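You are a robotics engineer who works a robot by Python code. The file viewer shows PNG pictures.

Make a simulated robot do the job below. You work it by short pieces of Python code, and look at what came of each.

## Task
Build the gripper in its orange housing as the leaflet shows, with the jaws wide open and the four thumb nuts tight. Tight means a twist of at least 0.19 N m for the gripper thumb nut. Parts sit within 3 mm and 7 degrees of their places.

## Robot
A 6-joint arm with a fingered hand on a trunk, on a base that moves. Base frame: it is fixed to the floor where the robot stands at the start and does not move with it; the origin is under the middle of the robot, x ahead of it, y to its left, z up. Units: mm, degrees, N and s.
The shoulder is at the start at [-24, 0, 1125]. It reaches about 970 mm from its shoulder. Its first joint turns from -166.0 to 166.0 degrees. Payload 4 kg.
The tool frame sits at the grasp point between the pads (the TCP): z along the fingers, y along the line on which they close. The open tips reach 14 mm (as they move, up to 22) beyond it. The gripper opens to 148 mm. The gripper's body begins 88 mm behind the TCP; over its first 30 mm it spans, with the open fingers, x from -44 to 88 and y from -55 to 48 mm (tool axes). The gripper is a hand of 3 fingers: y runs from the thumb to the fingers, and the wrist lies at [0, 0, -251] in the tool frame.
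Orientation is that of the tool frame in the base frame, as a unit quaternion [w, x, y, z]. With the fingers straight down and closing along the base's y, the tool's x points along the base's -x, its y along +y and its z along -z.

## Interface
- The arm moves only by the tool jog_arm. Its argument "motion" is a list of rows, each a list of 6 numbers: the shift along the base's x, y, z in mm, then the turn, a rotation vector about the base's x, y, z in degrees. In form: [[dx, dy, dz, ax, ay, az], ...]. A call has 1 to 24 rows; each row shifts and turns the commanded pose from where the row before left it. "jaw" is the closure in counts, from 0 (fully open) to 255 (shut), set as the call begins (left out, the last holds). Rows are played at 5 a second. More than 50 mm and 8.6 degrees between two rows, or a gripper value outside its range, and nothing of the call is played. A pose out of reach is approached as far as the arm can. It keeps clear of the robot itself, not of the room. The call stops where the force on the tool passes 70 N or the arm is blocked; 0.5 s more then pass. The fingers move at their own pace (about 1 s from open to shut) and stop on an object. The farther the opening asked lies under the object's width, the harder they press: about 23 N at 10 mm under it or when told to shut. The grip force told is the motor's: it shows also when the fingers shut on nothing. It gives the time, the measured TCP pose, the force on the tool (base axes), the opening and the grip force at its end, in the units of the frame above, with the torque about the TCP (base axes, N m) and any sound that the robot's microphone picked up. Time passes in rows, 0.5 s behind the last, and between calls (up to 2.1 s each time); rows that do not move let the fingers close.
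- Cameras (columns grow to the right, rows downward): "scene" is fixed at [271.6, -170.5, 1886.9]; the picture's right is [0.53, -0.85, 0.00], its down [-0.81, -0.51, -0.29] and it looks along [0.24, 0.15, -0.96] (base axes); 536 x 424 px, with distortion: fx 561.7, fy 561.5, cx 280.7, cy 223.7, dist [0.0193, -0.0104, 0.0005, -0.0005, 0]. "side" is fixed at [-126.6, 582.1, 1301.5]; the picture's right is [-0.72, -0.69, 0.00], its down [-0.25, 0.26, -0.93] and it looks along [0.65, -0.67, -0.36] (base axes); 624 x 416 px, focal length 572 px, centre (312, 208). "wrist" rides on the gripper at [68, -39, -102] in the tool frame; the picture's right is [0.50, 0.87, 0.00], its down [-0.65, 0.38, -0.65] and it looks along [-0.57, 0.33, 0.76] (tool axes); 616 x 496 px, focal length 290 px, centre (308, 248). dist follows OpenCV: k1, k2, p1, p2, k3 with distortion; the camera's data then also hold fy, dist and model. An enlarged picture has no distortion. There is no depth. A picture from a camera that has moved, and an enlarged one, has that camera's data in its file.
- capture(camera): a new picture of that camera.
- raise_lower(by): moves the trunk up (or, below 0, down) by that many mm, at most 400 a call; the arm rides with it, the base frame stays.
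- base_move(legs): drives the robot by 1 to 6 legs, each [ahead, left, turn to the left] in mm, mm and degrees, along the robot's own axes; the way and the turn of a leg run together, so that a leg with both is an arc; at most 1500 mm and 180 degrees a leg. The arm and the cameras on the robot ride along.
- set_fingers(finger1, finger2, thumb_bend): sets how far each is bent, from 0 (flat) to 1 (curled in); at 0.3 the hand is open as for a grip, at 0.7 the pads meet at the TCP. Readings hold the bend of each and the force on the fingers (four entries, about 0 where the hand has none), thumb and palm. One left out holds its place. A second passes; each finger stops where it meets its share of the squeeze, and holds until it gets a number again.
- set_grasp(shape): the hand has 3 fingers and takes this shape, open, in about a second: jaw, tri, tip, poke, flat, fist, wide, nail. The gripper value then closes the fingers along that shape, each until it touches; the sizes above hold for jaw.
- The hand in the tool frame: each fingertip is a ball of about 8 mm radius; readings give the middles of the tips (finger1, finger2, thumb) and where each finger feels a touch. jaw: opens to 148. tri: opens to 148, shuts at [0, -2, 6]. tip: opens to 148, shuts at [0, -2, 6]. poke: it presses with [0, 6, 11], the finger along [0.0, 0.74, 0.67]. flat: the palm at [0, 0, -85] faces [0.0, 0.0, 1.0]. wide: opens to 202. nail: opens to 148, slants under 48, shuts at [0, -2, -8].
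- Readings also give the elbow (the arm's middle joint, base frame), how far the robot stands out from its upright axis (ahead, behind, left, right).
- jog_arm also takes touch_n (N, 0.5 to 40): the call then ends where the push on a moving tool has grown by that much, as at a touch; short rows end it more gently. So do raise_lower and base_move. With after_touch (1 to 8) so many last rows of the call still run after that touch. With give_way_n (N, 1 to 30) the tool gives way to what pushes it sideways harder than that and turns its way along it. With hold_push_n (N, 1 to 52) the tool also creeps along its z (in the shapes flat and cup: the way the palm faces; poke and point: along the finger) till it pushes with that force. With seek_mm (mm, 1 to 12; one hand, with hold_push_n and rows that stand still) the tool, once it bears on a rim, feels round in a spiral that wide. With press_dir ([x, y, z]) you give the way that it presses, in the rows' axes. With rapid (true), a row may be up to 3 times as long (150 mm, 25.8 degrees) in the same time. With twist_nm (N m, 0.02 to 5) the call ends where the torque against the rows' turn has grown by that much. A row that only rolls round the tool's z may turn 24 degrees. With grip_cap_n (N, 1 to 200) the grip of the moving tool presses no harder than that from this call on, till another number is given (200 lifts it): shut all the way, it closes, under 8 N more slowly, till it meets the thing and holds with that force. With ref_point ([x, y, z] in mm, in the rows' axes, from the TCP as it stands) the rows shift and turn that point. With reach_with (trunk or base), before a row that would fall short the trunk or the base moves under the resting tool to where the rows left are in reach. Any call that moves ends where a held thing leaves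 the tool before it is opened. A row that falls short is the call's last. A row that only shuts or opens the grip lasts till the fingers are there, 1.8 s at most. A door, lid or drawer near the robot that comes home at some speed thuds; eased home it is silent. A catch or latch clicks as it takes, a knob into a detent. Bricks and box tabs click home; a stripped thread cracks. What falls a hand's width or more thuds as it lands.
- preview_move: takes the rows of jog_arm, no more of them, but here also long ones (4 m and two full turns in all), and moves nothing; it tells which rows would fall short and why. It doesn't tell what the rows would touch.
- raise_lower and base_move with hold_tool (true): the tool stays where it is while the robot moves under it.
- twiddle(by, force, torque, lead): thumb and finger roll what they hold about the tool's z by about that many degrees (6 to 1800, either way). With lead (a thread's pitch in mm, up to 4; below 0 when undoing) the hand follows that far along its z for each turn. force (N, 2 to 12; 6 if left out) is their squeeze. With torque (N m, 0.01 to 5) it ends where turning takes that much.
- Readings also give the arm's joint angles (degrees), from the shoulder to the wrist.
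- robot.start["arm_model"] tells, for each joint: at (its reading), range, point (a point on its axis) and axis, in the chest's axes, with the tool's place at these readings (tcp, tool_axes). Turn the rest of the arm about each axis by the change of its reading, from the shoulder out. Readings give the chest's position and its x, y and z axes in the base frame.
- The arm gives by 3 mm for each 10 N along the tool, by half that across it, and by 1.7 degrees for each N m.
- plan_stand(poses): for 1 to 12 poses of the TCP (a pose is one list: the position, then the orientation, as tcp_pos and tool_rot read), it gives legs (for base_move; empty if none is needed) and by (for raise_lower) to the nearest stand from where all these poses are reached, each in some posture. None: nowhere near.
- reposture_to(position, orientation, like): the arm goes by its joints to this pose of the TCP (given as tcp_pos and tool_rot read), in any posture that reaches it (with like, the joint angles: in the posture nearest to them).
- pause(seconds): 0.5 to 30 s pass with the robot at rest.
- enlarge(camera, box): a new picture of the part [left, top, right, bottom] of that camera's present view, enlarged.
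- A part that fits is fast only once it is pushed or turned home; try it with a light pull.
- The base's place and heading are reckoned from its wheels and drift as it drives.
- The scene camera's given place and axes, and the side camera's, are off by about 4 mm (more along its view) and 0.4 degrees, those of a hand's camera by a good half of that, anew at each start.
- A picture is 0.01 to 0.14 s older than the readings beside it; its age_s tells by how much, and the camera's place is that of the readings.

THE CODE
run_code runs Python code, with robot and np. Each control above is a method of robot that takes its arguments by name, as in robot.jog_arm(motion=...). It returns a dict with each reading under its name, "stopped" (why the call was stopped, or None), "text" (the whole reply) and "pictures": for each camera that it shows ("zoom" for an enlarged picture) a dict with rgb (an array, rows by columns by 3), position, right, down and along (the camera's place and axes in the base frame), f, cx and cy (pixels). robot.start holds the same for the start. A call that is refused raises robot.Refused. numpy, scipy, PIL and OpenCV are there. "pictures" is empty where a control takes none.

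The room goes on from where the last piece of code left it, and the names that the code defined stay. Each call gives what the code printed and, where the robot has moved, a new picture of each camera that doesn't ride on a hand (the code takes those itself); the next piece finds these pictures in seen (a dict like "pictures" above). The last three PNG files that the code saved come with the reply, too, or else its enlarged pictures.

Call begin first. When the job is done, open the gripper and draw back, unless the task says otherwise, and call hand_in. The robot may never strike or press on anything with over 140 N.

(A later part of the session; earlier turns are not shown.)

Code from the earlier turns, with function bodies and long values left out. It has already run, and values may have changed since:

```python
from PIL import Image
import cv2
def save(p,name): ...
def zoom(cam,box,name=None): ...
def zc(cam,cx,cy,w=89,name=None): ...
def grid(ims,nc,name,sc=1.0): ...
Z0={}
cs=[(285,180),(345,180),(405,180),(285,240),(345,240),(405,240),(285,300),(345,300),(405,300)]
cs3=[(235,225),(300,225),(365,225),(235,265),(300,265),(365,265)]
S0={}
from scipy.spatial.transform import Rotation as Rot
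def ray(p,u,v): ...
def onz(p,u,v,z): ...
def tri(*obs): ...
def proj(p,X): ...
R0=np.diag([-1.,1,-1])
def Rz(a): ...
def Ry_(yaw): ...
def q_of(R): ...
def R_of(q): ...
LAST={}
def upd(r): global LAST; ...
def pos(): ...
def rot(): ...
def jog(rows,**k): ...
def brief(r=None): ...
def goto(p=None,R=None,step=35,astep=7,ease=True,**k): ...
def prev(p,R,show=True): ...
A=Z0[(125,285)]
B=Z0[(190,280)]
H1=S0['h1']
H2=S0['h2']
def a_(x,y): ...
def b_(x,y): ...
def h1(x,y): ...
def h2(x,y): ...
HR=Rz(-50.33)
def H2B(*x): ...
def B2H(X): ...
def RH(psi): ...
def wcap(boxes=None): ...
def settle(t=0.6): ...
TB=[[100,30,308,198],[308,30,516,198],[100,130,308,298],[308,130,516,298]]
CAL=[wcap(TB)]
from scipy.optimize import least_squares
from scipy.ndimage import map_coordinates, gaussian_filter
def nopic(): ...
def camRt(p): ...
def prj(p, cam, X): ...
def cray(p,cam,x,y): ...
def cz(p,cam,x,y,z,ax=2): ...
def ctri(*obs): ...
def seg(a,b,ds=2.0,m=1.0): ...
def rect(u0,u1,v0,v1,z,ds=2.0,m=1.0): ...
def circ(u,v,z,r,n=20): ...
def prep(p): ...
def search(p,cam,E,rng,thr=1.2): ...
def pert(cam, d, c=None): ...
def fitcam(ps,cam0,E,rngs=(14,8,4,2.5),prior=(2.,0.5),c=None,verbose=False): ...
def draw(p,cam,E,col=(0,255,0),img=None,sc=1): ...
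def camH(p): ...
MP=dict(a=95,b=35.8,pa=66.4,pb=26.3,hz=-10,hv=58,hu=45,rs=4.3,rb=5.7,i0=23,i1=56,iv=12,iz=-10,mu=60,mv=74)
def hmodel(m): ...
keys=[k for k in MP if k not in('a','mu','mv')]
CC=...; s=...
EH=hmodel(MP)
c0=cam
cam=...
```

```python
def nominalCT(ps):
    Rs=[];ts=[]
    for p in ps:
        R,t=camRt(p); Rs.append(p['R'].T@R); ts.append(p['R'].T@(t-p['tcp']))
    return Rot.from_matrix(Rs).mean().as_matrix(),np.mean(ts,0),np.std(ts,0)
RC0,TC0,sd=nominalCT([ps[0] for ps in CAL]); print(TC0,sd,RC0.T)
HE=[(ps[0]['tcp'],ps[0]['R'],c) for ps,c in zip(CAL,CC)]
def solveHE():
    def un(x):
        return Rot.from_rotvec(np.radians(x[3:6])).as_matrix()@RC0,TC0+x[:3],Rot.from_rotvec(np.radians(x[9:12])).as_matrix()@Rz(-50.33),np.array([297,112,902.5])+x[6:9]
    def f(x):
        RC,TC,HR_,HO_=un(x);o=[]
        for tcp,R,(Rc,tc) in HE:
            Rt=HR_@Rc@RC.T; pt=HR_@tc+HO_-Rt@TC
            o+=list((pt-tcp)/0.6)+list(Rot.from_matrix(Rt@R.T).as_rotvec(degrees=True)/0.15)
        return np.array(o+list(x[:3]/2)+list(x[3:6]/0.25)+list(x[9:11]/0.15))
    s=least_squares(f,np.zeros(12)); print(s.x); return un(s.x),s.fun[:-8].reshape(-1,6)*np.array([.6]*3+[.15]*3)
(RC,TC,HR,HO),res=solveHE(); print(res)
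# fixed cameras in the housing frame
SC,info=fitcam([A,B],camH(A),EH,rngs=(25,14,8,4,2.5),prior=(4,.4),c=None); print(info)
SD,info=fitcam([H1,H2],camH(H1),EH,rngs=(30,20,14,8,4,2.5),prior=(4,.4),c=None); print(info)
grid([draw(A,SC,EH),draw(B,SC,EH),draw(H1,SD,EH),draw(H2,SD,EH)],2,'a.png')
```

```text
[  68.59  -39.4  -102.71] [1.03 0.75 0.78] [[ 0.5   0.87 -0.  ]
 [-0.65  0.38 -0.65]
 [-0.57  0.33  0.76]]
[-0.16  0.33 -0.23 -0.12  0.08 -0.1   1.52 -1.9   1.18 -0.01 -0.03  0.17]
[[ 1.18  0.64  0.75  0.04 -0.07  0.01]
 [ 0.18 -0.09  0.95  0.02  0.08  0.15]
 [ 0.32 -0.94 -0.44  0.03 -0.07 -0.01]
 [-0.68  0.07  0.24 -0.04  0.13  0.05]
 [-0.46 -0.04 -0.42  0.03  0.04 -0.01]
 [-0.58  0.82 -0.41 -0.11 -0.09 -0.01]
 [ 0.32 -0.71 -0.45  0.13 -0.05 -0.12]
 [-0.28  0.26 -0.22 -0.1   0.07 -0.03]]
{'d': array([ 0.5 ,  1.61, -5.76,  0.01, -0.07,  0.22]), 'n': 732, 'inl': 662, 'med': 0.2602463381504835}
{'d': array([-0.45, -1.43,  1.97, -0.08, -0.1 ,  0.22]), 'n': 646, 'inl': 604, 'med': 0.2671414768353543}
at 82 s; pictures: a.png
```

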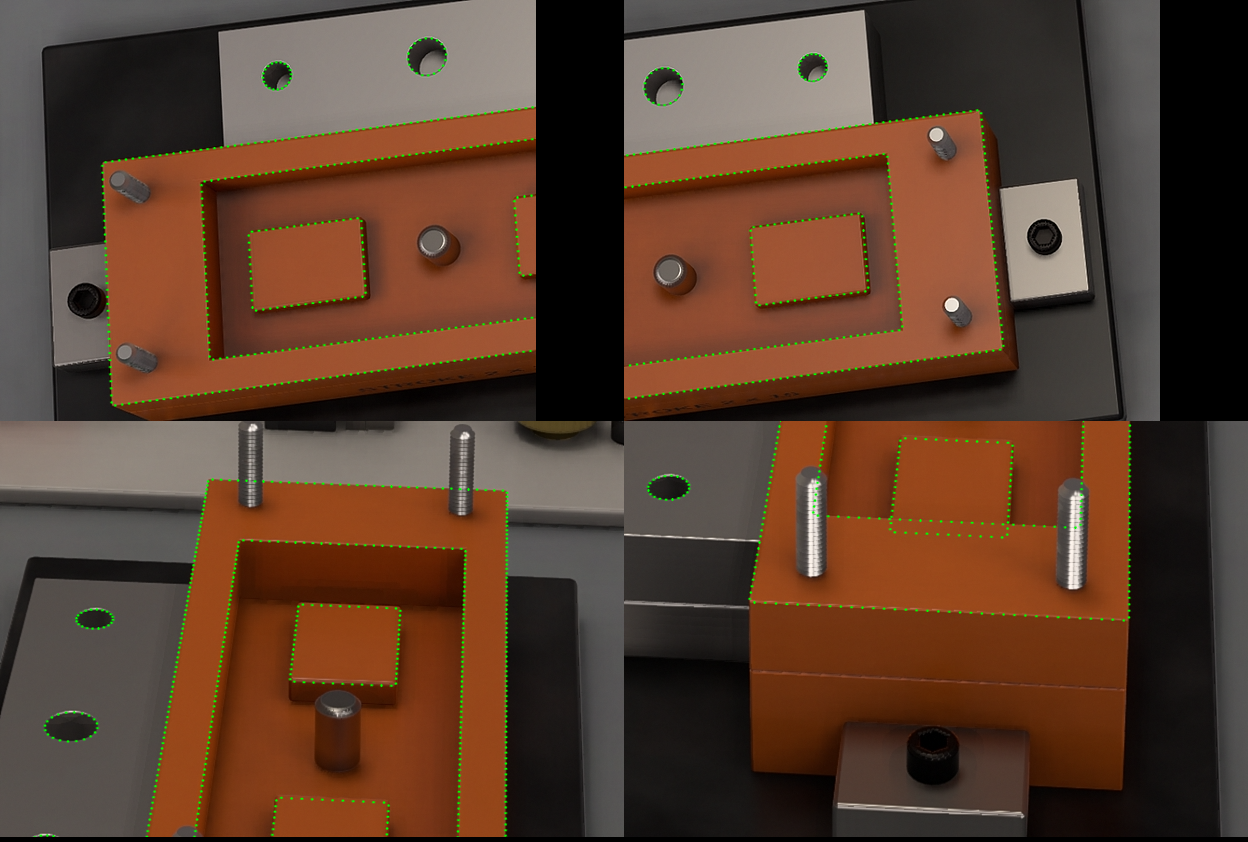

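```python
def sa(x,y): 
    c=cs[int(y//421)*3+int(x//536)]; return (Z0[c],SC,x%536,y%421)
def sb(x,y):
    c=cs3[int(y//416)*3+int(x//624)]; return (S0[c],SD,x%624,y%416)
T={'led':[sa(1277,55),sb(368,36)],'nut1':[sa(226,1083),sb(1565,645)],'nut2':[sa(829,547),sb(918,238)],'nut3':[sa(906,313),sb(535,192)],'nut4':[sa(972,139),sb(385,152)],
'bush':[sa(705,358),sb(527,272)],'pinion':[sa(377,359),sb(487,337)],'blue1':[sa(1237,281),sb(559,89)],'blue2':[sa(1411,259),sb(579,34)],
'pin1':[sa(1279,556),sb(998,91)],'pin2':[sa(1457,534),sb(1010,36)],'peg':[sa(219,1153),sb(1635,679)],
'covBR':[sa(1383,948),sb(1527,156)],'covFR':[sa(1417,1111),sb(1673,160)],'covBL':[sa(663,1024),sb(1531,541)],'covFL':[sa(689,1188),sb(1700,547)],'knob':[sa(957,1059),sb(1609,213)],
'post1':[sa(206,769),sb(1077,532)],'post2':[sa(747,722),sb(1098,203)],'screw':[sa(1,95),sb(17,716)],
'bump1a':[sa(134,516),sb(747,625)],'bump1b':[sa(181,659),sb(925,619)],
'jaw1a':[sa(373,48),sb(199,176)],'jaw1b':[sa(373,112),sb(268,182)],
'jaw2a':[sa(1331,644),sb(1103,22)],'jaw2b':[sa(1350,715),sb(1168,24)],
}
PT={}
for k,v in T.items():
    X,e=ctri(*v); PT[k]=X; print(k,X,e)
print('pocket floor',cz(H1,SD,244,180,66.3,0),cz(H1,SD,461,186,66.3,0))
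print('pin',ctri((A,SC)+a_(650,361)[1:],(H1,SD,338,278)), cz(H1,SD,315,320,0,0),cz(H1,SD,360,320,0,0))
print('stud',ctri((A,SC)+a_(178,270)[1:],(H2,SD,811-624,50)),ctri((B,SC)+b_(1296,457)[1:],sb(1471,693)))
```

```text
led [469.53 199.5   -2.76] [0.2, 0.2]
nut1 [214.7  -50.59 -30.81] [0.14, 0.14]
nut2 [365.93  78.93 -30.68] [0.08, 0.08]
nut3 [399.64 131.64 -30.38] [0.01, 0.01]
nut4 [431.02 187.44 -30.43] [0.08, 0.08]
bush [333.92 124.9  -30.05] [0.09, 0.09]
pinion [286.61 130.53 -30.55] [0.51, 0.51]
blue1 [445.04 129.45 -11.12] [0.04, 0.04]
blue2 [500.4  129.67 -11.15] [0.09, 0.09]
pin1 [444.63  59.48  -9.62] [0.16, 0.16]
pin2 [500.14  59.46  -9.82] [0.31, 0.31]
peg [210.02 -70.01 -38.07] [0.21, 0.21]
covBR [463.18 -40.7  -37.43] [0.14, 0.14]
covFR [463.56 -90.75 -37.48] [0.27, 0.27]
covBL [295.33 -41.87 -37.57] [0.35, 0.35]
covFL [295.57 -91.83 -37.73] [0.21, 0.21]
knob [379.26 -66.21 -22.73] [0.15, 0.15]
post1 [218.01  19.98  -0.67] [0.02, 0.02]
post2 [327.65  19.93  -0.69] [0.08, 0.08]
screw [178.28 243.06 -45.87] [0.12, 0.12]
bump1a [206.56 109.71 -27.19] [0.66, 0.66]
bump1b [215.33  61.65 -27.65] [0.19, 0.19]
jaw1a [295.99 217.12  14.65] [0.25, 0.25]
jaw1b [292.94 195.72  14.71] [0.37, 0.37]
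jaw2a [448.74  24.43  14.68] [0.17, 0.17]
jaw2b [450.29   2.62  14.05] [0.19, 0.19]
pocket floor [ 66.3   25.07 -16.35] [ 66.3  -25.85 -15.57]
pin (array([ 0.23, -0.04, -0.31]), [0.03, 0.03]) [  0.     4.82 -10.93] [  0.    -4.9  -10.43]
stud (array([-83.75,  24.92,  22.12]), [0.11, 0.11]) (array([ 84.04, -25.07,  22.01]), [0.0, 0.0])
at 82 s; pictures: none, as the robot has not moved
```

```python
def box(x0,x1,y0,y1,z0,z1,c=0.): return ('box',np.array([x0,y0,z0],float),np.array([x1,y1,z1],float),c)
def cyl(r,z0,z1,x=0,y=0,c=0.): return ('cyl',np.array([x,y],float),r,z0,z1,c)
def occl(prims,o,X,eps=0.35):
    d=X-o; hit=np.zeros(len(X),bool)
    for p in prims:
        if p[0]=='box':
            e=eps+p[3]*0.6; lo=p[1]+e;hi=p[2]-e
            with np.errstate(all='ignore'):
                t1=(lo-o)/d;t2=(hi-o)/d
            a=np.minimum(t1,t2).max(1);b=np.maximum(t1,t2).min(1)
        elif p[0]=='cyl':
            e=eps+p[5]*0.6; oo=o[:2]-p[1];r=p[2]-e
            A_=(d[:,:2]**2).sum(1);B_=d[:,:2]@oo;C_=oo@oo-r*r;D=B_*B_-A_*C_
            s=np.sqrt(np.maximum(D,0));a=(-B_-s)/A_;b=np.where(D>0,(-B_+s)/A_,-1)
            with np.errstate(all='ignore'):
                t1=(p[3]+e-o[2])/d[:,2];t2=(p[4]-e-o[2])/d[:,2]
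            a=np.maximum(a,np.minimum(t1,t2));b=np.minimum(b,np.maximum(t1,t2))
        else: continue
        hit|=(a<b)&(a<1)&(b>0)
    return hit
def medges(prims,o,ds=0.8,sil=False,mask=None,ref=None):
    # o: camera position in the object's frame ; ref: prims that fix sampling
    out=[];ref=ref or prims
    for p,q in zip(prims,ref):
        if p[0]=='box':
            lo,hi,c=p[1:]
            for ax in range(3):
                a,b=[i for i in range(3) if i!=ax]
                for sa_ in (0,1):
                    for sb_ in (0,1):
                        fa=(o[a]>q[2][a]) if sa_ else (o[a]<q[1][a]); fb=(o[b]>q[2][b]) if sb_ else (o[b]<q[1][b])
                        if not(fa or fb) or (sil and fa and fb): continue
                        n=max(2,int((q[2][ax]-q[1][ax]-2)/ds)); E=np.zeros((n,6))
                        E[:,ax]=np.linspace(lo[ax]+1,hi[ax]-1,n);E[:,3+ax]=1
                        E[:,a]=hi[a]-c*.4 if sa_ else lo[a]+c*.4; E[:,b]=hi[b]-c*.4 if sb_ else lo[b]+c*.4
                        out.append(E)
        elif p[0]=='cyl':
            _,cc,r,z0,z1,c=p; n=max(12,int(2*np.pi*q[2]/ds))
            out+=[circ(cc[0],cc[1],z1-c*.4,r-c*.4,n),circ(cc[0],cc[1],z0+c*.4,r-c*.4,n)]
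            v=o[:2]-q[1];L=np.linalg.norm(v)
            if L>q[2]*1.5:
                a0=np.arctan2(v[1],v[0]);da=np.arccos(q[2]/L);n=max(2,int((q[4]-q[3]-1)/ds))
                for a in(a0+da,a0-da):
                    E=np.zeros((n,6));E[:,0]=cc[0]+r*np.cos(a);E[:,1]=cc[1]+r*np.sin(a);E[:,2]=np.linspace(z0+.5+c,z1-.5-c,n);E[:,5]=1;out.append(E)
        elif p[0]=='edge': out.append(p[1])
    E=np.vstack(out)
    if mask is None: mask=~occl(prims,o,E[:,:3])
    return E[mask],mask
def rel(cam,pose): return pose[0].T@cam[0], pose[0].T@(cam[1]-pose[1])
def opert(pose,d): return Rot.from_rotvec(np.radians(d[3:6])).as_matrix()@pose[0],pose[1]+d[:3]
def fingermask(p):
    if 'fm' not in p:
        a=gaussian_filter(p['rgb'].astype(np.float32),(1,1,0))
        m=((a[...,2]>a[...,0]*1.25+4)|((a[...,1]>a[...,0]*1.08+3)&(a[...,1]>60))).astype(np.uint8)
        p['fm']=cv2.dilate(cv2.morphologyEx(m,cv2.MORPH_OPEN,np.ones((3,3),np.uint8)),np.ones((9,9),np.uint8))>0
    return p['fm']
_search=search
USEMASK=[True]
def search(p,cam,E,rng,thr=1.2):
    i,q,n=_search(p,cam,E,rng,thr)
    if len(i) and USEMASK[0]:
        fm=fingermask(p);h,w=fm.shape
        k=~fm[np.clip(q[:,1].round().astype(int),0,h-1),np.clip(q[:,0].round().astype(int),0,w-1)]
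        return i[k],q[k],n[k]
    return i,q,n
def fitobj(views,mf,par,pose0,prior=(2,2,2,2,2,3),free={},rngs=(2.5,1.5,0.8,0.5),sil=False,ds=0.8,thr=1.2):
    # rngs in mm
    ks=list(free);x=np.zeros(6+len(ks));pr=np.array(list(prior)+[free[k] for k in ks],float)
    def un(x): 
        m=dict(par);m.update({k:par[k]+x[6+i] for i,k in enumerate(ks)});return opert(pose0,x),m
    for rng in rngs:
        pose,m=un(x);pm=mf(m);M=[]
        for p,cam in views:
            c=rel(cam,pose);E,mask=medges(pm,c[1],ds,sil);s=p['f']/np.linalg.norm(c[1])
            i,q,n=search(p,c,E,max(2.,rng*s),thr)
            if len(i): M.append((p,cam,c[1],mask,i,q,n,s,E))
        def f(x):
            pose,m=un(x);o=[];pm2=mf(m) if ks else None
            for p,cam,oc,mask,i,q,n,s,E in M:
                if ks: E=medges(pm2,oc,ds,sil,mask,pm)[0]
                o.append(((prj(p,rel(cam,pose),E[i,:3])-q)*n).sum(1)/s)
            return np.concatenate(o)
        def ff(x):
            r=f(x);s=max(0.1,rng/4);r=np.sign(r)*np.sqrt(np.log1p((r/s)**2))*0.5
            return np.concatenate([r,x/pr])
        x=least_squares(ff,x).x
    r=f(x);pose,m=un(x)
    return pose,m,f"n={len(r)} inl={(abs(r)<0.2).sum()} med={np.median(abs(r)):.2f}"
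def dobj(p,cam,prims,pose,col=(0,255,0),img=None,sc=1,ds=1.0):
    c=rel(cam,pose);return draw(p,c,medges(prims,c[1],ds)[0],col,img,sc)
def rpy(R): return Rot.from_matrix(R).as_euler('xyz',degrees=True)
def ptxt(pose): return f"t={pose[1]} rpy={rpy(pose[0])}"
def toolH(): return HR.T@rot(),B2H(pos())
def cam_of(tool): return tool[0]@RC,tool[1]+tool[0]@TC
def tool_of(cam): 
    R=cam[0]@RC.T; return R,cam[1]-R@TC
def TH(psi): return Rz(90+psi)@R0
def ttxt(tool):
    e=rpy(tool[0]@(Rz(90)@R0).T); return f"tool {tool[1]} tilt {e[:2]} psi {e[2]:.2f}"
def go(p,psi=None,R=None,**k):
    R=(TH(psi) if psi is not None else R)
    return goto(H2B(np.array(p,float)),None if R is None else HR@R,**k)
def mv(d,a=(0,0,0),n=1,extra=0,**k):
    return jog([list(HR@np.array(d,float)/n)+list(HR@np.array(a,float)/n)]*n+[[0]*6]*extra,**k)
def zat(camname,X,wmm,cam=None):
    # enlarged picture centred on housing-frame point X, wmm wide
    if camname=='wrist': cam=cam or cam_of(toolH());p0=dict(f=289.5,cx=308,cy=248);W,Hh=616,496
    elif camname=='side': cam=SD;p0=dict(f=572,cx=312,cy=208);W,Hh=624,416
    else: cam=SC;p0=dict(f=561.7,cx=280.7,cy=223.7);W,Hh=536,424
    x,y=prj(p0,cam,np.array(X,float))[0]+.5; w=wmm*p0['f']/((np.array(X)-cam[1])@cam[0])[2]; w=min(w,W); h=w*Hh/W
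    x=np.clip(x,w/2,W-w/2);y=np.clip(y,h/2,Hh-h/2)
    return zoom(camname,[float(x-w/2),float(y-h/2),float(x+w/2),float(y+h/2)])
def mbump(m): return [box(-m['w']/2,m['w']/2,-m['l']/2,m['l']/2,-m['h'],0,0.8)]
BP=dict(w=8.5,l=50,h=15)
go([120,20,90],-30)
pb=(Rz(10),np.array([215.,87,-29.5]))
go([215,87,30],10);settle()
print(ttxt(toolH()))
v=[(zat('wrist',pb[1],90),cam_of(toolH())),(Z0[(285,240)],SC),(S0[(300,265)],SD)]
pb,BP,info=fitobj(v[1:],mbump,BP,pb,free=dict(w=2,l=3,h=2));print(ptxt(pb),BP,info)
grid([dobj(p,c,mbump(BP),pb) for p,c in v],3,'a.png')
```

```text
tool [213.55  86.71  29.6 ] tilt [-0.01  0.03] psi 10.06
t=[214.74  87.05 -30.4 ] rpy=[-0.04 -1.29  9.94] {'w': np.float64(10.20905177236201), 'l': np.float64(50.35886845069852), 'h': np.float64(14.965084107301715)} n=514 inl=443 med=0.05
at 86 s; pictures: scene, side, a.png
```

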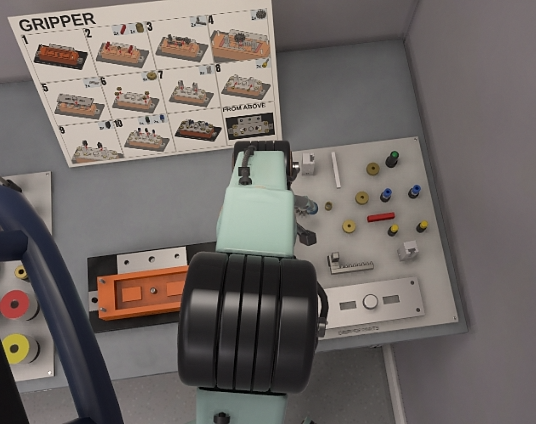

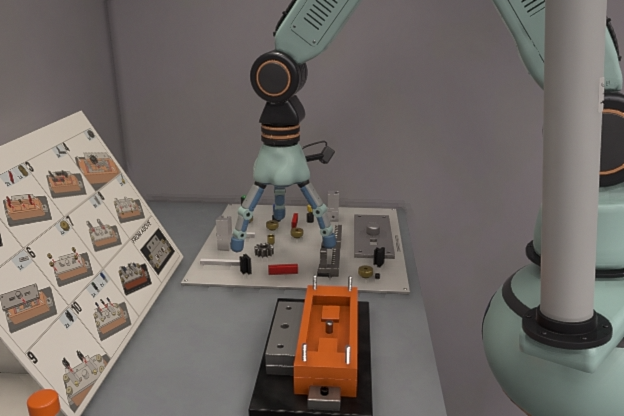

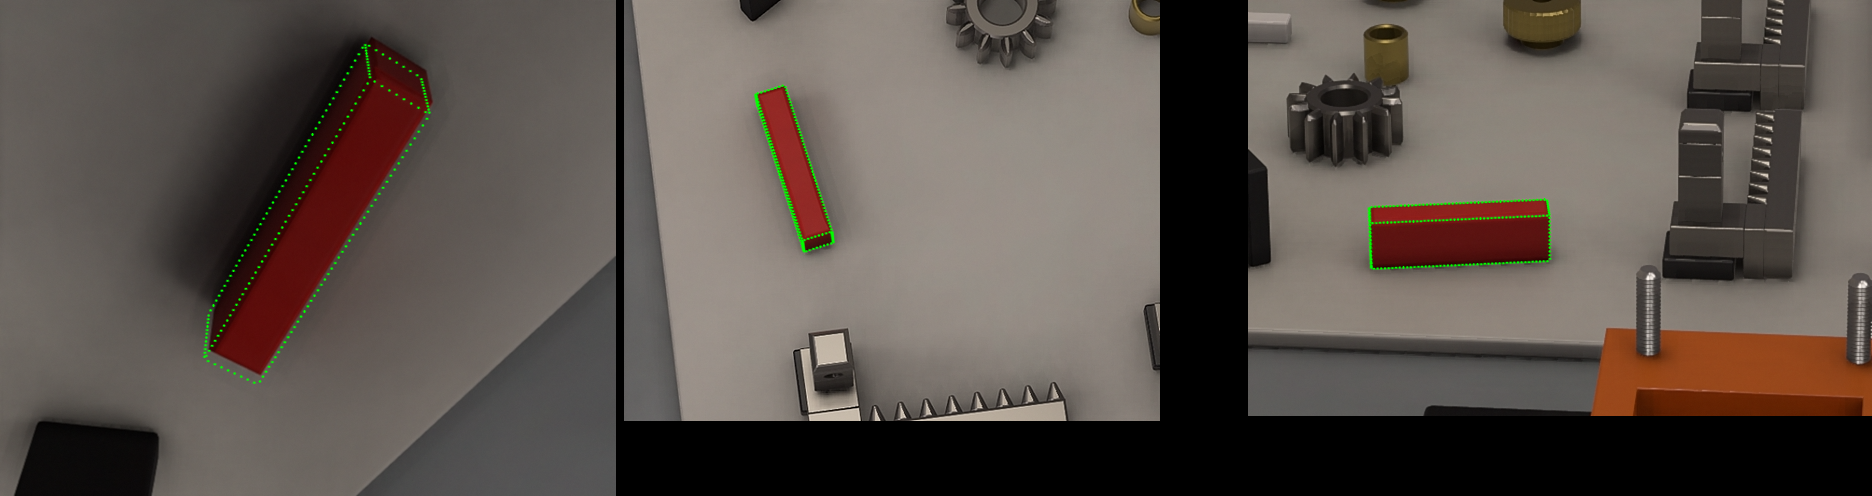

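```python
pb=(Rz(9.94),pb[1])
p1,m1,info=fitobj(v[1:],mbump,dict(w=9,l=50,h=15),pb,prior=(2,2,2,.01,.01,3),free=dict(w=2,l=3,h=2));print(ptxt(p1),m1,info)
p2,m2,info=fitobj(v[:1],mbump,dict(w=9,l=50.2,h=15),p1,prior=(2,2,.7,.1,.1,3),free=dict(w=2,l=3,h=2));print(ptxt(p2),m2,info)
im=dobj(*v[0],mbump(m2),p2,sc=2,ds=2)
im2=dobj(*v[1],mbump(m1),p1,sc=4,ds=3)[300:1050,450:950]
grid([im[40:800,350:920],im2],2,'a.png')
```

```text
t=[214.93  87.08 -30.49] rpy=[-0.   -0.   10.05] {'w': np.float64(9.975134110334142), 'l': np.float64(50.35560024265436), 'h': np.float64(14.962222307532743)} n=473 inl=430 med=0.06
t=[214.85  85.62 -30.51] rpy=[ 0.02 -0.07 10.06] {'w': np.float64(8.879116515136666), 'l': np.float64(49.689613940940916), 'h': np.float64(18.925382114691875)} n=251 inl=222 med=0.03
at 86 s; pictures: a.png
```

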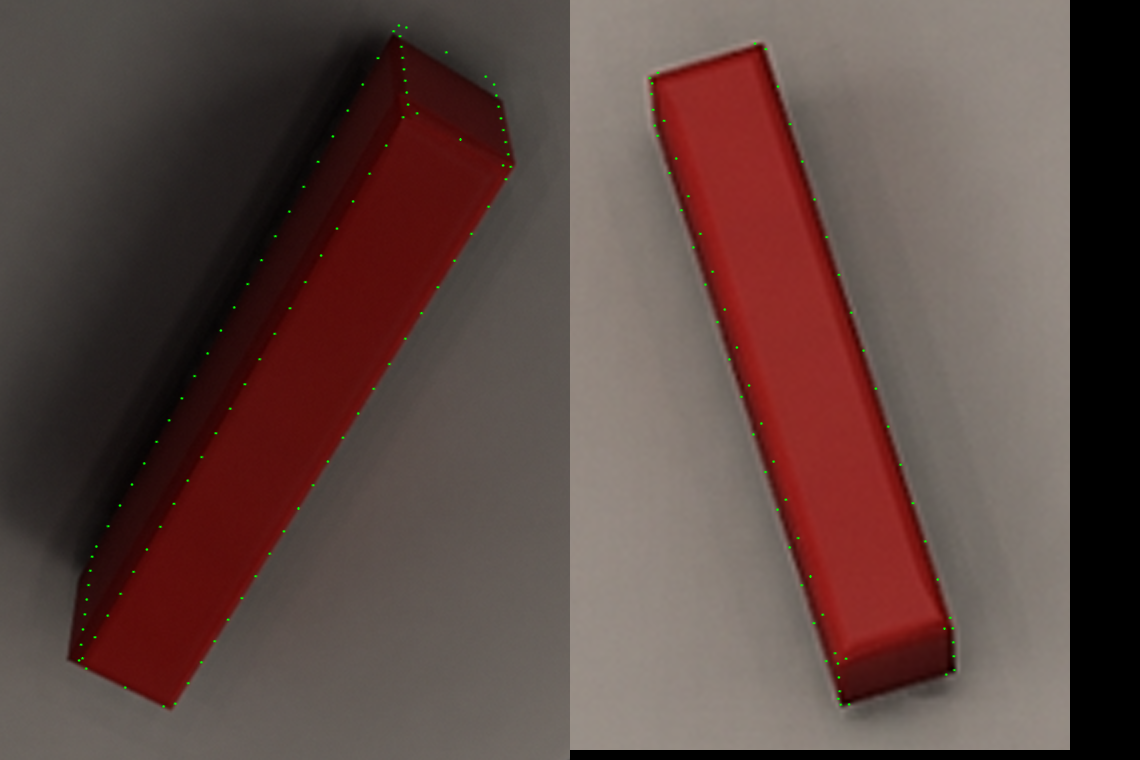

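```python
BP=dict(w=9,l=49.9,h=15)
def jaw(j,n=2,**k): return jog([[0]*6]*n,jaw=j,**k)
def J(op): return int(round(255*(1-op/148.)))
jaw(J(32),3); print(LAST['opening'],LAST['fingertips'])
tgt=np.array([214.9,86.3,-29.0])+TH(10)@np.array([0,4.2,0])
go(tgt+[0,0,20],10); 
def relook(mf,par,pose,w=80,prior=(2,2,.6,.1,.1,3),**k):
    cam=cam_of(toolH());p=zat('wrist',pose[1],w,cam)
    ps,m,info=fitobj([(p,cam)],mf,par,pose,prior=prior,**k)
    return ps,p,cam,info
def intool(pose,tool=None):
    tool=tool or toolH(); return tool[0].T@pose[0],tool[0].T@(pose[1]-tool[1])
pp,p,cam,info=relook(mbump,BP,p1);print(ttxt(toolH()),ptxt(pp),info,intool(pp)[1])
d=pp[1]+TH(10)@np.array([0,4.2,0])+[0,0,1.5]-toolH()[1];print(d)
mv(d,n=4,touch_n=3);brief()
pp,p,cam,info=relook(mbump,BP,p1);print(ttxt(toolH()),ptxt(pp),info,intool(pp)[1])
grid([dobj(p,cam,mbump(BP),pp),zat('side',pp[1]+[0,0,10],110)],2,'a.png')
```

```text
32.0 [[18.3, 11.3, 4.8], [-21.0, 11.6, 5.4], [-0.1, -23.0, 6.0]]
tool [211.2   86.56  -9.3 ] tilt [-0.01  0.03] psi 10.06 t=[215.67  87.21 -30.51] rpy=[-0.   -0.    9.73] n=1 inl=1 med=0.01 [ 0.14 -4.52 21.21]
[  0.33  -0.09 -19.71]
pos [499.8   3.1 873.7] rpy [ 0.   0.  49.9] F [0.4, 0.0, -1.2] T [0.0, 0.02, 0.0] open 32.1 grip 0.0
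tool [211.1   85.98 -30.1 ] tilt [-0.01  0.03] psi 10.06 t=[213.61  88.08 -30.4 ] rpy=[-0.   -0.   10.57] n=26 inl=16 med=0.18 [-1.62 -2.84  0.3 ]
at 91 s; pictures: scene, side, a.png
```

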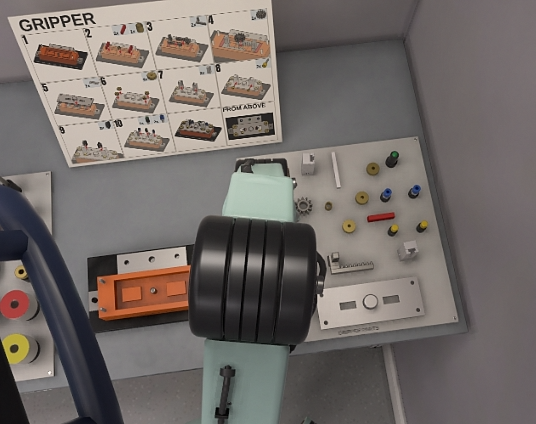

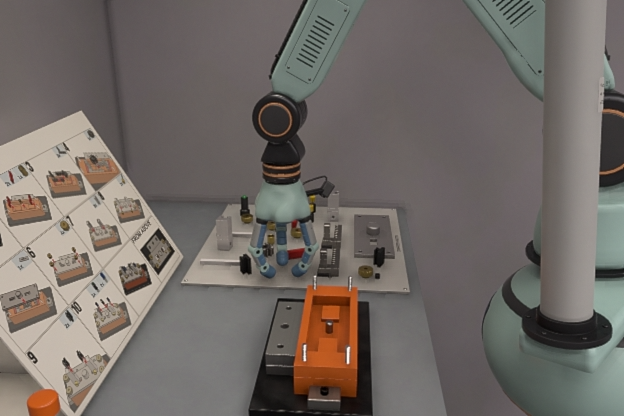

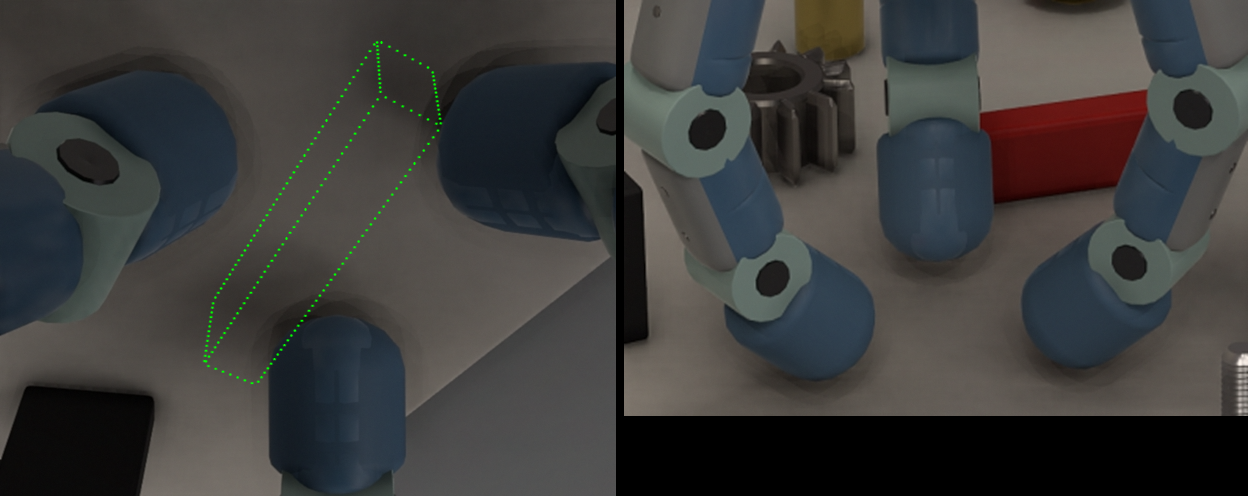

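```python
import os,glob
fs=sorted(glob.glob('*_zoom.png'),key=os.path.getmtime)[-4:]; print(fs)
ims=[np.array(Image.open(f).convert('RGB')) for f in fs[-3:-2]]
print(LAST['text'])
ims.append(robot.capture(camera='wrist')['pictures']['wrist'])
ims.append(zc('side',285,250,150))
grid(ims,3,'a.png')
```

```text
[]
time: 90.8
tcp_pos: [499.8, 3.1, 873.7]
tool_rot: [0.0, -0.422, 0.907, 0.0]
contact_force: [0.4, 0.0, -1.2]
ft_torque: [0.0, 0.02, 0.0]
opening: 32.1
grip_force: 0.0
shape: tip
bend: [0.62, 0.62, 0.61]
finger forces: [0.0, 0.0, 0.0, 0.1, 0.0, 0.1]
fingertips: [[21.4, 12.0, 5.9], [-20.7, 12.1, 5.6], [0.6, -24.3, 5.7]]
joint angles: [-28.2, 27.2, 0.0, 118.7, -7.7, 27.6, -105.2]
elbow: [338.4, -104.1, 1413.6]
joints allow a turn about the tool's z of: [270.0, -60.0]
trunk travel left (down, up): [-275.0, 42.0]
robot x, y, heading: [140.9, -201.4, -0.2]
stands out: [418.0, 278.0, 357.0, 260.0]
chest position: [85.3, -198.8, 1129.4]
chest axes: [[0.9912, -0.0031, -0.1323], [0.0032, 1.0, -0.0001], [0.1323, -0.0004, 0.9912]]
at 91 s; pictures: a.png
```

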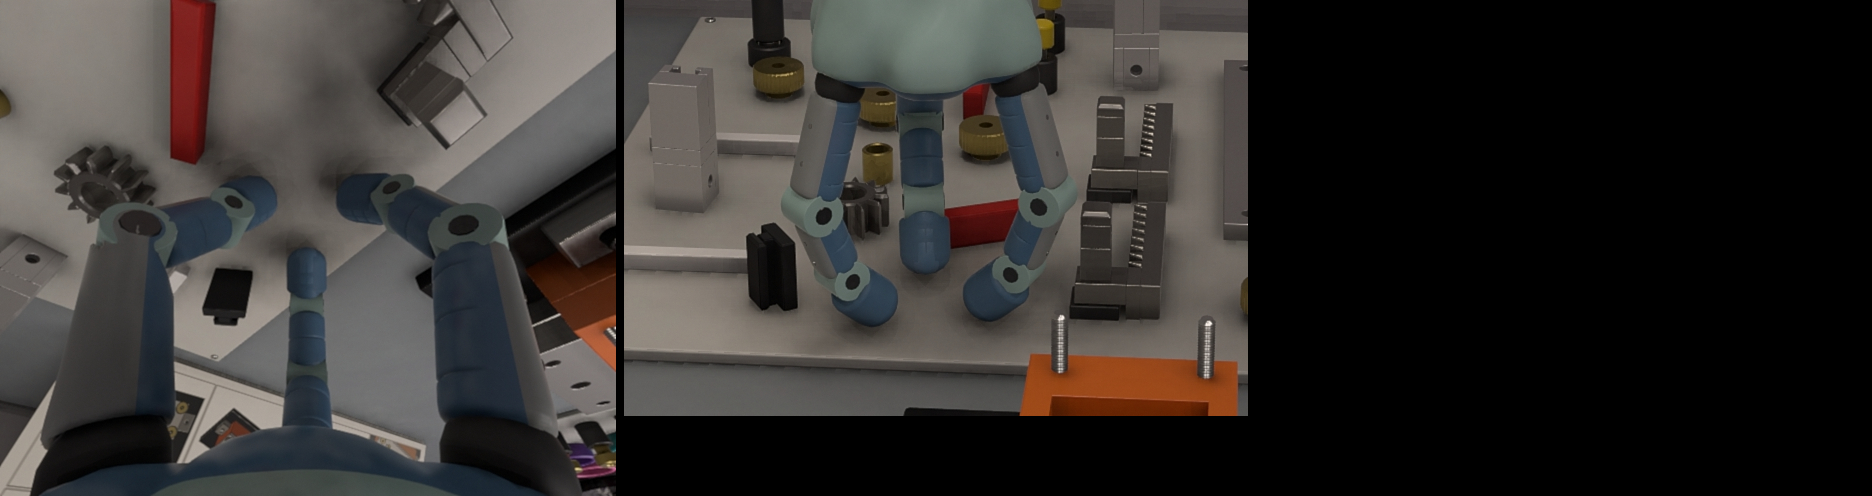

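```python
mv([0,0,70],n=3); go([110,20,90],0); settle(); brief()
Z1={c:zc('scene',c[0],c[1],89) for c in cs}
S1={c:zc('side',c[0],c[1],104) for c in cs3}
df=[np.clip(128+Z1[c]['rgb'].astype(int)-Z0[c]['rgb'].astype(int),0,255).astype(np.uint8) for c in cs]
grid(df,3,'a.png',0.5)
grid([Z1[(285,240)],S1[(300,265)]],2,'b.png')
```

```text
pos [383.4  36.9 994.3] rpy [-0.36  0.01 39.41] F [-0.1, 0.1, 0.1] T [0.0, -0.01, -0.01] open 32.1 grip 0.0
at 94 s; pictures: scene, side, a.png, b.png
```

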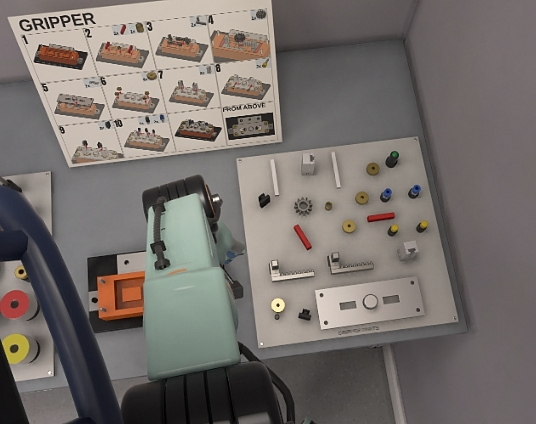

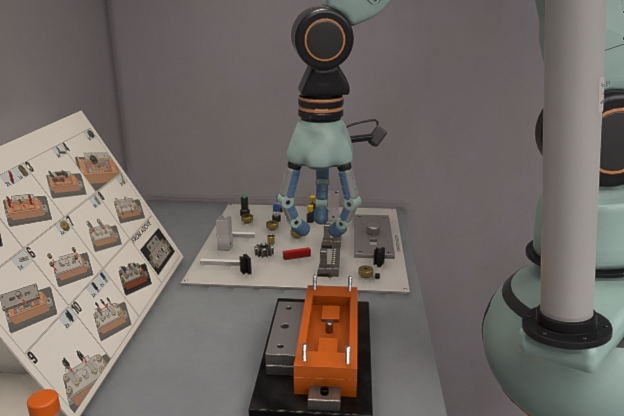

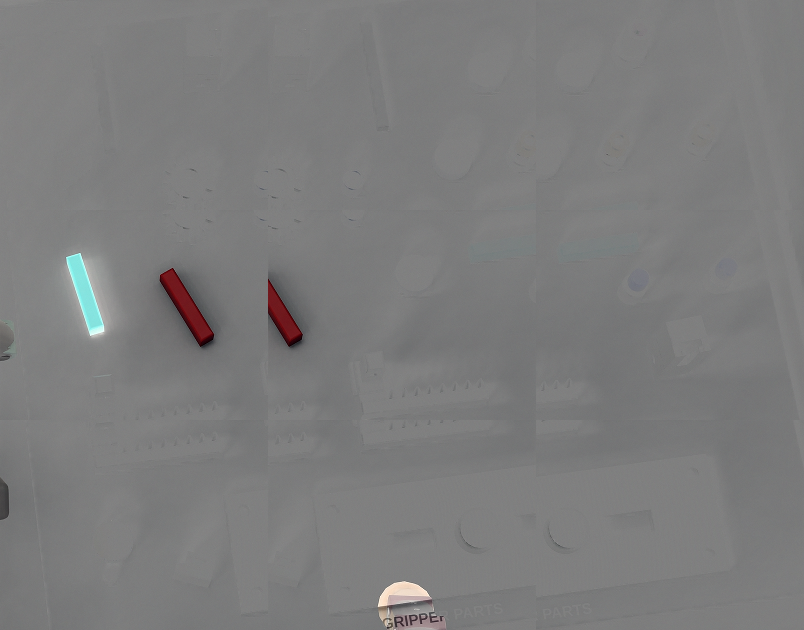

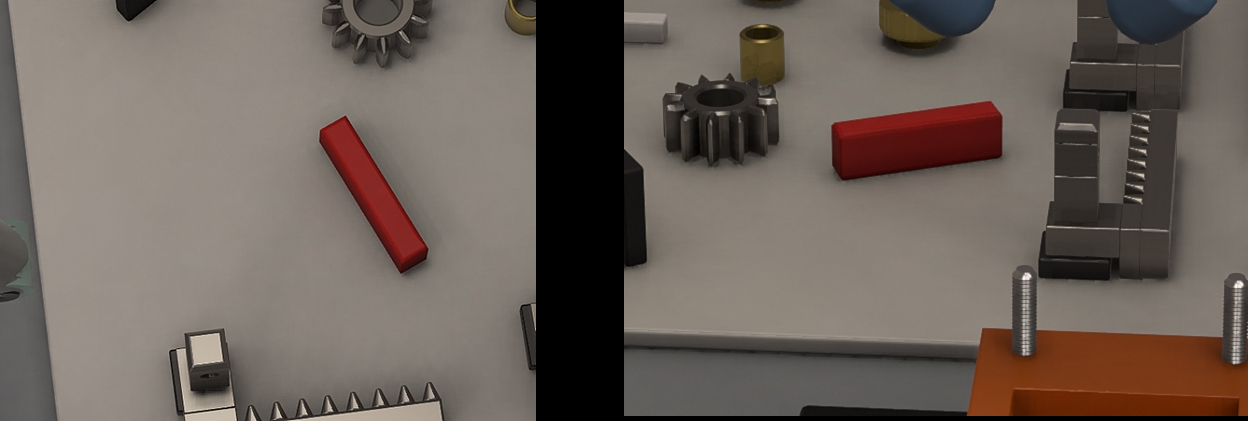

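```python
p=Z1[(285,240)];a=cz(p,SC,334,124,-30.5);b=cz(p,SC,414,254,-30.5)
yaw=np.degrees(np.arctan2(*(a-b)[[1,0]]))-90
p1,_,info=fitobj([(p,SC),(S1[(300,265)],SD)],mbump,BP,(Rz(yaw),(a+b)/2),prior=(2,2,.3,.01,.01,3));print(ptxt(p1),info)
yaw=rpy(p1[0])[2]
tgt=p1[1]+TH(yaw)@np.array([0,4.2,0])+[0,-0.5,1.5]
go(tgt+[0,0,70],yaw);go(tgt+[0,0,20],yaw)
pp,p,cam,info=relook(mbump,BP,p1);print(ttxt(toolH()),ptxt(pp),info,intool(pp)[1])
ims=[dobj(p,cam,mbump(BP),pp)]
def ninl(info): return int(info.split('inl=')[1].split()[0])
if ninl(info)>60:
    d=pp[1]+TH(yaw)@np.array([0,4.2,0])+[0,0,1.5]-toolH()[1];print(d)
    mv(d,n=4,touch_n=3);brief()
    pp,p,cam,info=relook(mbump,BP,pp);print(ttxt(toolH()),ptxt(pp),info,intool(pp)[1])
    ims+=[dobj(p,cam,mbump(BP),pp),zat('side',pp[1]+[0,0,10],110)]
grid(ims,3,'a.png')
```

```text
t=[276.8   70.3  -30.62] rpy=[ 0.    0.   24.01] n=489 inl=235 med=0.21
tool [271.91  67.69  -9.73] tilt [-0.12 -0.16] psi 23.91 t=[276.89  69.09 -30.18] rpy=[ 0.01  0.1  22.72] n=221 inl=174 med=0.11 [ 0.7  -5.06 20.47]
[  1.15  -0.31 -18.95]
pos [524.8 -56.9 874. ] rpy [-0.13  0.22 63.76] F [0.9, 0.3, 0.6] T [0.01, 0.03, 0.0] open 32.1 grip 0.1
tool [273.19  66.74 -29.83] tilt [-0.22 -0.1 ] psi 23.91 t=[277.99  67.49 -29.29] rpy=[ 0.02  0.02 22.35] n=240 inl=168 med=0.14 [ 1.26 -4.7  -0.52]
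at 98 s; pictures: scene, side, a.png
```

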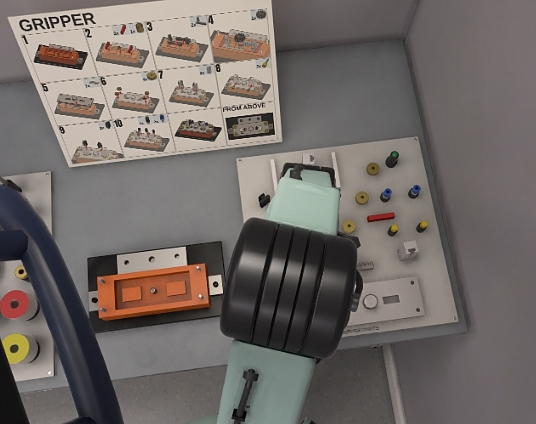

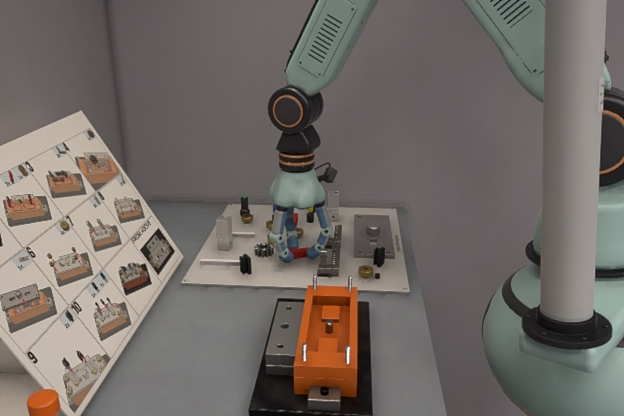

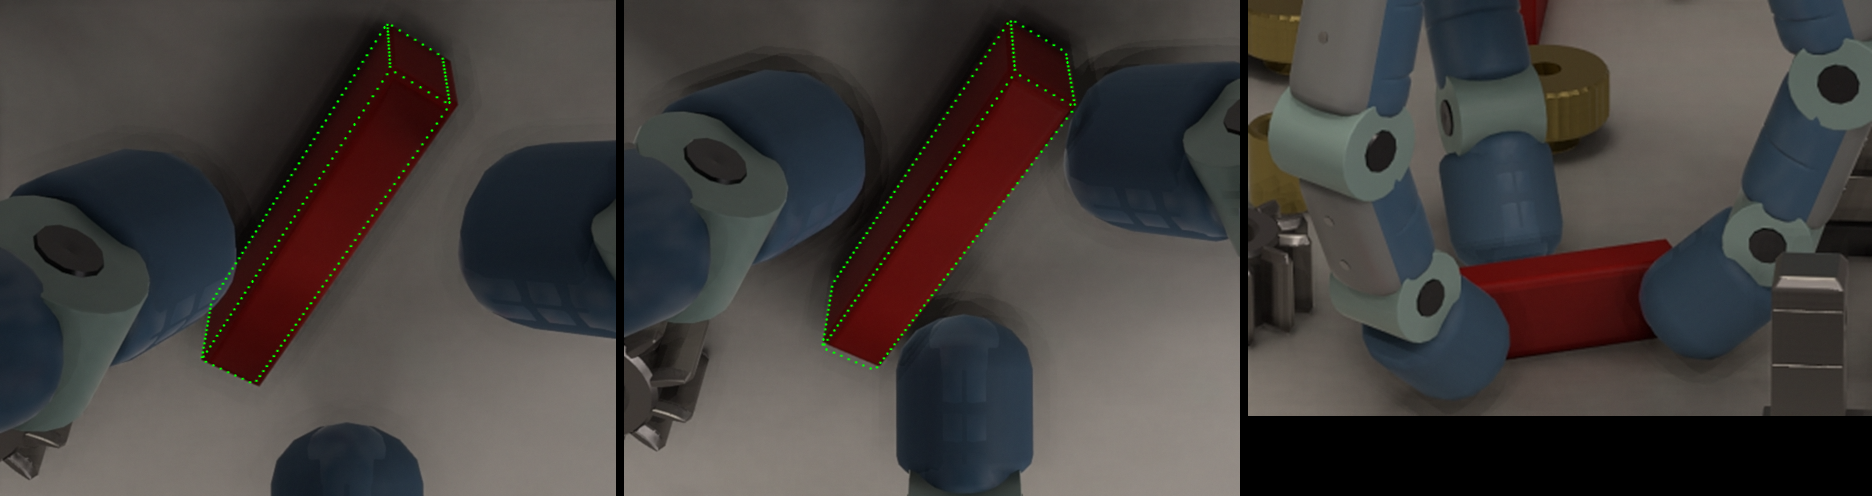

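```python
def medges(prims,o,ds=0.8,sil=False,mask=None,ref=None):
    out=[];ref=ref or prims
    for p,q in zip(prims,ref):
        if p[0]=='box':
            lo,hi,c=p[1:];ql,qh,qc=q[1:]
            for ax in range(3):
                a,b=[i for i in range(3) if i!=ax]
                for sa_ in (-1,1):
                    for sb_ in (-1,1):
                        da=sa_*(o[a]-(qh[a] if sa_>0 else ql[a]));db=sb_*(o[b]-(qh[b] if sb_>0 else ql[b]))
                        fa,fb,fc=da>0,db>0,da+db+qc>0
                        L=[]
                        if qc>0:
                            if fa!=fc or (fa and fc and not sil): L.append((0,c))
                            if fb!=fc or (fb and fc and not sil): L.append((c,0))
                        elif fa!=fb or (fa and fb and not sil): L.append((0,0))
                        for ia,ib in L:
                            n=max(2,int((qh[ax]-ql[ax]-2*qc-1)/ds)); E=np.zeros((n,6))
                            E[:,ax]=np.linspace(lo[ax]+.5+c,hi[ax]-.5-c,n);E[:,3+ax]=1
                            E[:,a]=(hi[a] if sa_>0 else lo[a])-sa_*ia; E[:,b]=(hi[b] if sb_>0 else lo[b])-sb_*ib
                            out.append(E)
        elif p[0]=='cyl':
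            _,cc,r,z0,z1,c=p; n=max(12,int(2*np.pi*q[2]/ds));qc=q[5]
            an=np.linspace(0,2*np.pi,n,endpoint=False);v=o[:2]-q[1]
            da=v[0]*np.cos(an)+v[1]*np.sin(an)-q[2]
            for sb_,z,qz in((1,z1,q[4]),(-1,z0,q[3])):
                db=sb_*(o[2]-qz)+0*da;fa,fb,fc=da>0,db>0,da+db+qc>0
                if qc>0:
                    out.append(circ(cc[0],cc[1],z-sb_*c,r,n)[(fa!=fc)|(fa&fc&(not sil))])
                    out.append(circ(cc[0],cc[1],z,r-c,n)[(fb!=fc)|(fb&fc&(not sil))])
                else: out.append(circ(cc[0],cc[1],z,r,n)[(fa!=fb)|(fa&fb&(not sil))])
            L=np.linalg.norm(v)
            if L>q[2]*1.5:
                a0=np.arctan2(v[1],v[0]);da=np.arccos(q[2]/L);n=max(2,int((q[4]-q[3]-1)/ds))
                for a in(a0+da,a0-da):
                    E=np.zeros((n,6));E[:,0]=cc[0]+r*np.cos(a);E[:,1]=cc[1]+r*np.sin(a);E[:,2]=np.linspace(z0+.5+c,z1-.5-c,n);E[:,5]=1;out.append(E)
        elif p[0]=='edge': out.append(p[1])
    E=np.vstack(out)
    if mask is None: mask=~occl(prims,o,E[:,:3])
    return E[mask],mask
def mbump(m): return [box(-m['w']/2,m['w']/2,-m['l']/2,m['l']/2,-m['h'],0,m['c'])]
BP=dict(w=9.3,l=50,h=15,c=1.0)
a,m,info=fitobj([(Z1[(285,240)],SC),(S1[(300,265)],SD)],mbump,BP,p1,prior=(2,2,1,.01,.01,3),free=dict(w=1,l=1,h=1,c=.3),sil=True);print(ptxt(a),m,info)
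a,m,info=fitobj(v[1:],mbump,BP,pb,prior=(2,2,1,.01,.01,3),free=dict(w=1,l=1,h=1,c=.3),sil=True);print(ptxt(a),m,info)
def grip(cap,n=3):
    r=jaw(255,1,grip_cap_n=cap); r=jog([[0]*6]*n); print('open',r['opening'],'grip',r['grip_force'],r['finger forces'],r['fingertips'],r['contact_force']); return r
grip(8)
mv([0,0,16],n=3);mv([0,0,40],n=2);brief();print(LAST['fingertips'])
tool=toolH();cam=cam_of(tool);p=zat('wrist',tool[1]+[0,0,-6],70)
grid([p,zat('side',tool[1],100)],2,'a.png')
```

```text
t=[276.74  70.37 -30.51] rpy=[ 0.   -0.   22.87] {'w': np.float64(9.127708114262102), 'l': np.float64(49.80884553253079), 'h': np.float64(14.687579523973577), 'c': np.float64(0.12226813471548537)} n=340 inl=310 med=0.02
t=[214.93  87.04 -30.32] rpy=[ 0.   -0.   10.16] {'w': np.float64(9.31075265559782), 'l': np.float64(49.748449045835656), 'h': np.float64(15.176721514356084), 'c': np.float64(0.6757705432560279)} n=328 inl=323 med=0.02
open 11.4 grip 8.2 [4.2, 5.2, 0.0, 0.0, 9.1, 0.0] [[7.3, 6.0, 4.2], [-7.0, 5.9, 5.3], [0.5, -15.3, 6.6]] [0.9, 0.4, -1.0]
pos [525.5 -56.7 932.1] rpy [-0.26  0.02 63.85] F [-0.9, 0.0, 0.5] T [0.02, 0.03, 0.02] open 11.5 grip 8.2
[[8.4, 5.0, 4.2], [-7.7, 5.0, 5.5], [0.5, -15.3, 6.6]]
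at 102 s; pictures: scene, side, a.png
```

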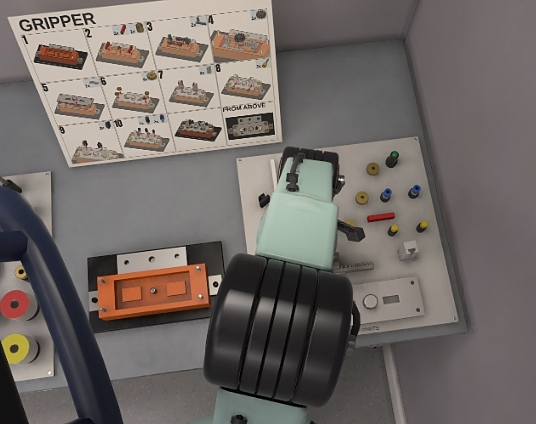

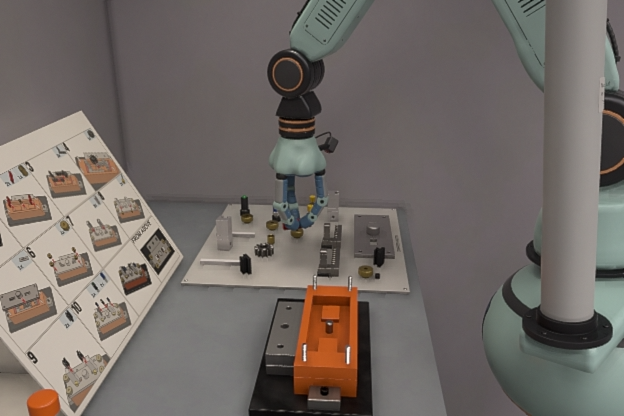

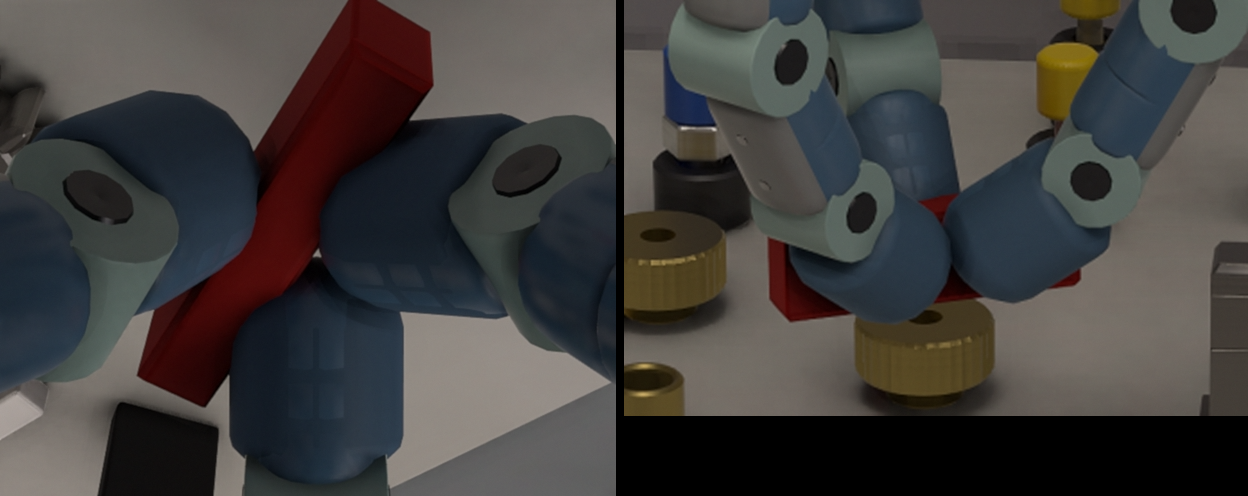

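```python
BP=dict(w=9.3,l=49.8,h=15,c=0.8)
TB=[[60,0,308,200],[308,0,556,200],[60,170,308,370],[308,170,556,370],[0,60,200,221],[416,60,616,221]]
EREF=[EH]
def locate(rngs=(16,10,5,2.5),show=False):
    ps=wcap(TB); cam0=cam_of(toolH())
    cam,info=fitcam(ps,cam0,EREF[0],rngs=rngs,prior=(1.0,0.25),c=toolH()[1])
    global LOC; LOC=(ps,cam,info)
    if show or info['inl']<120: print('loc',info)
    return cam
def held(mf,par,inh,cam=None,w=70,side=True,prior=(1.5,1.5,1.5,4,4,4),sil=True,rngs=(2.5,1.5,.8,.5),ctr=(0,0,0),**k):
    cam=cam or locate(); tool=tool_of(cam)
    pose=(tool[0]@inh[0],tool[1]+tool[0]@inh[1]); X=pose[1]+pose[0]@np.array(ctr,float)
    V=[(zat('wrist',X,w,cam),cam)]
    if side: V.append((zat('side',X,max(w,100)),SD))
    pose,_,info=fitobj(V,mf,par,pose,prior=prior,sil=sil,rngs=rngs,**k)
    print(ttxt(tool),'| obj',ptxt(pose),info)
    return pose,intool(pose,tool),tool,[dobj(p,c,mf(par),pose) for p,c in V]
go([150,20,60],0);go([57,0,45],0);settle()
inh=(TH(0).T,np.array([1,-3,0.]))
cam=locate(show=True)
pose,inh,tool,ims=held(mbump,BP,inh,cam,ctr=(0,0,-7));print(inh[1])
grid(ims,2,'a.png')
```

```text
loc {'d': array([ 0.12,  1.46, -0.67,  0.05,  0.09,  0.08]), 'n': 498, 'inl': 416, 'med': 0.3486466969955181}
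tool [58.34  0.82 45.72] tilt [0.15 0.44] psi 0.22 | obj t=[62.96  0.14 44.23] rpy=[0.55 5.05 0.69] n=153 inl=127 med=0.05
[ 0.7  -4.63  1.46]
at 106 s; pictures: scene, side, a.png
```

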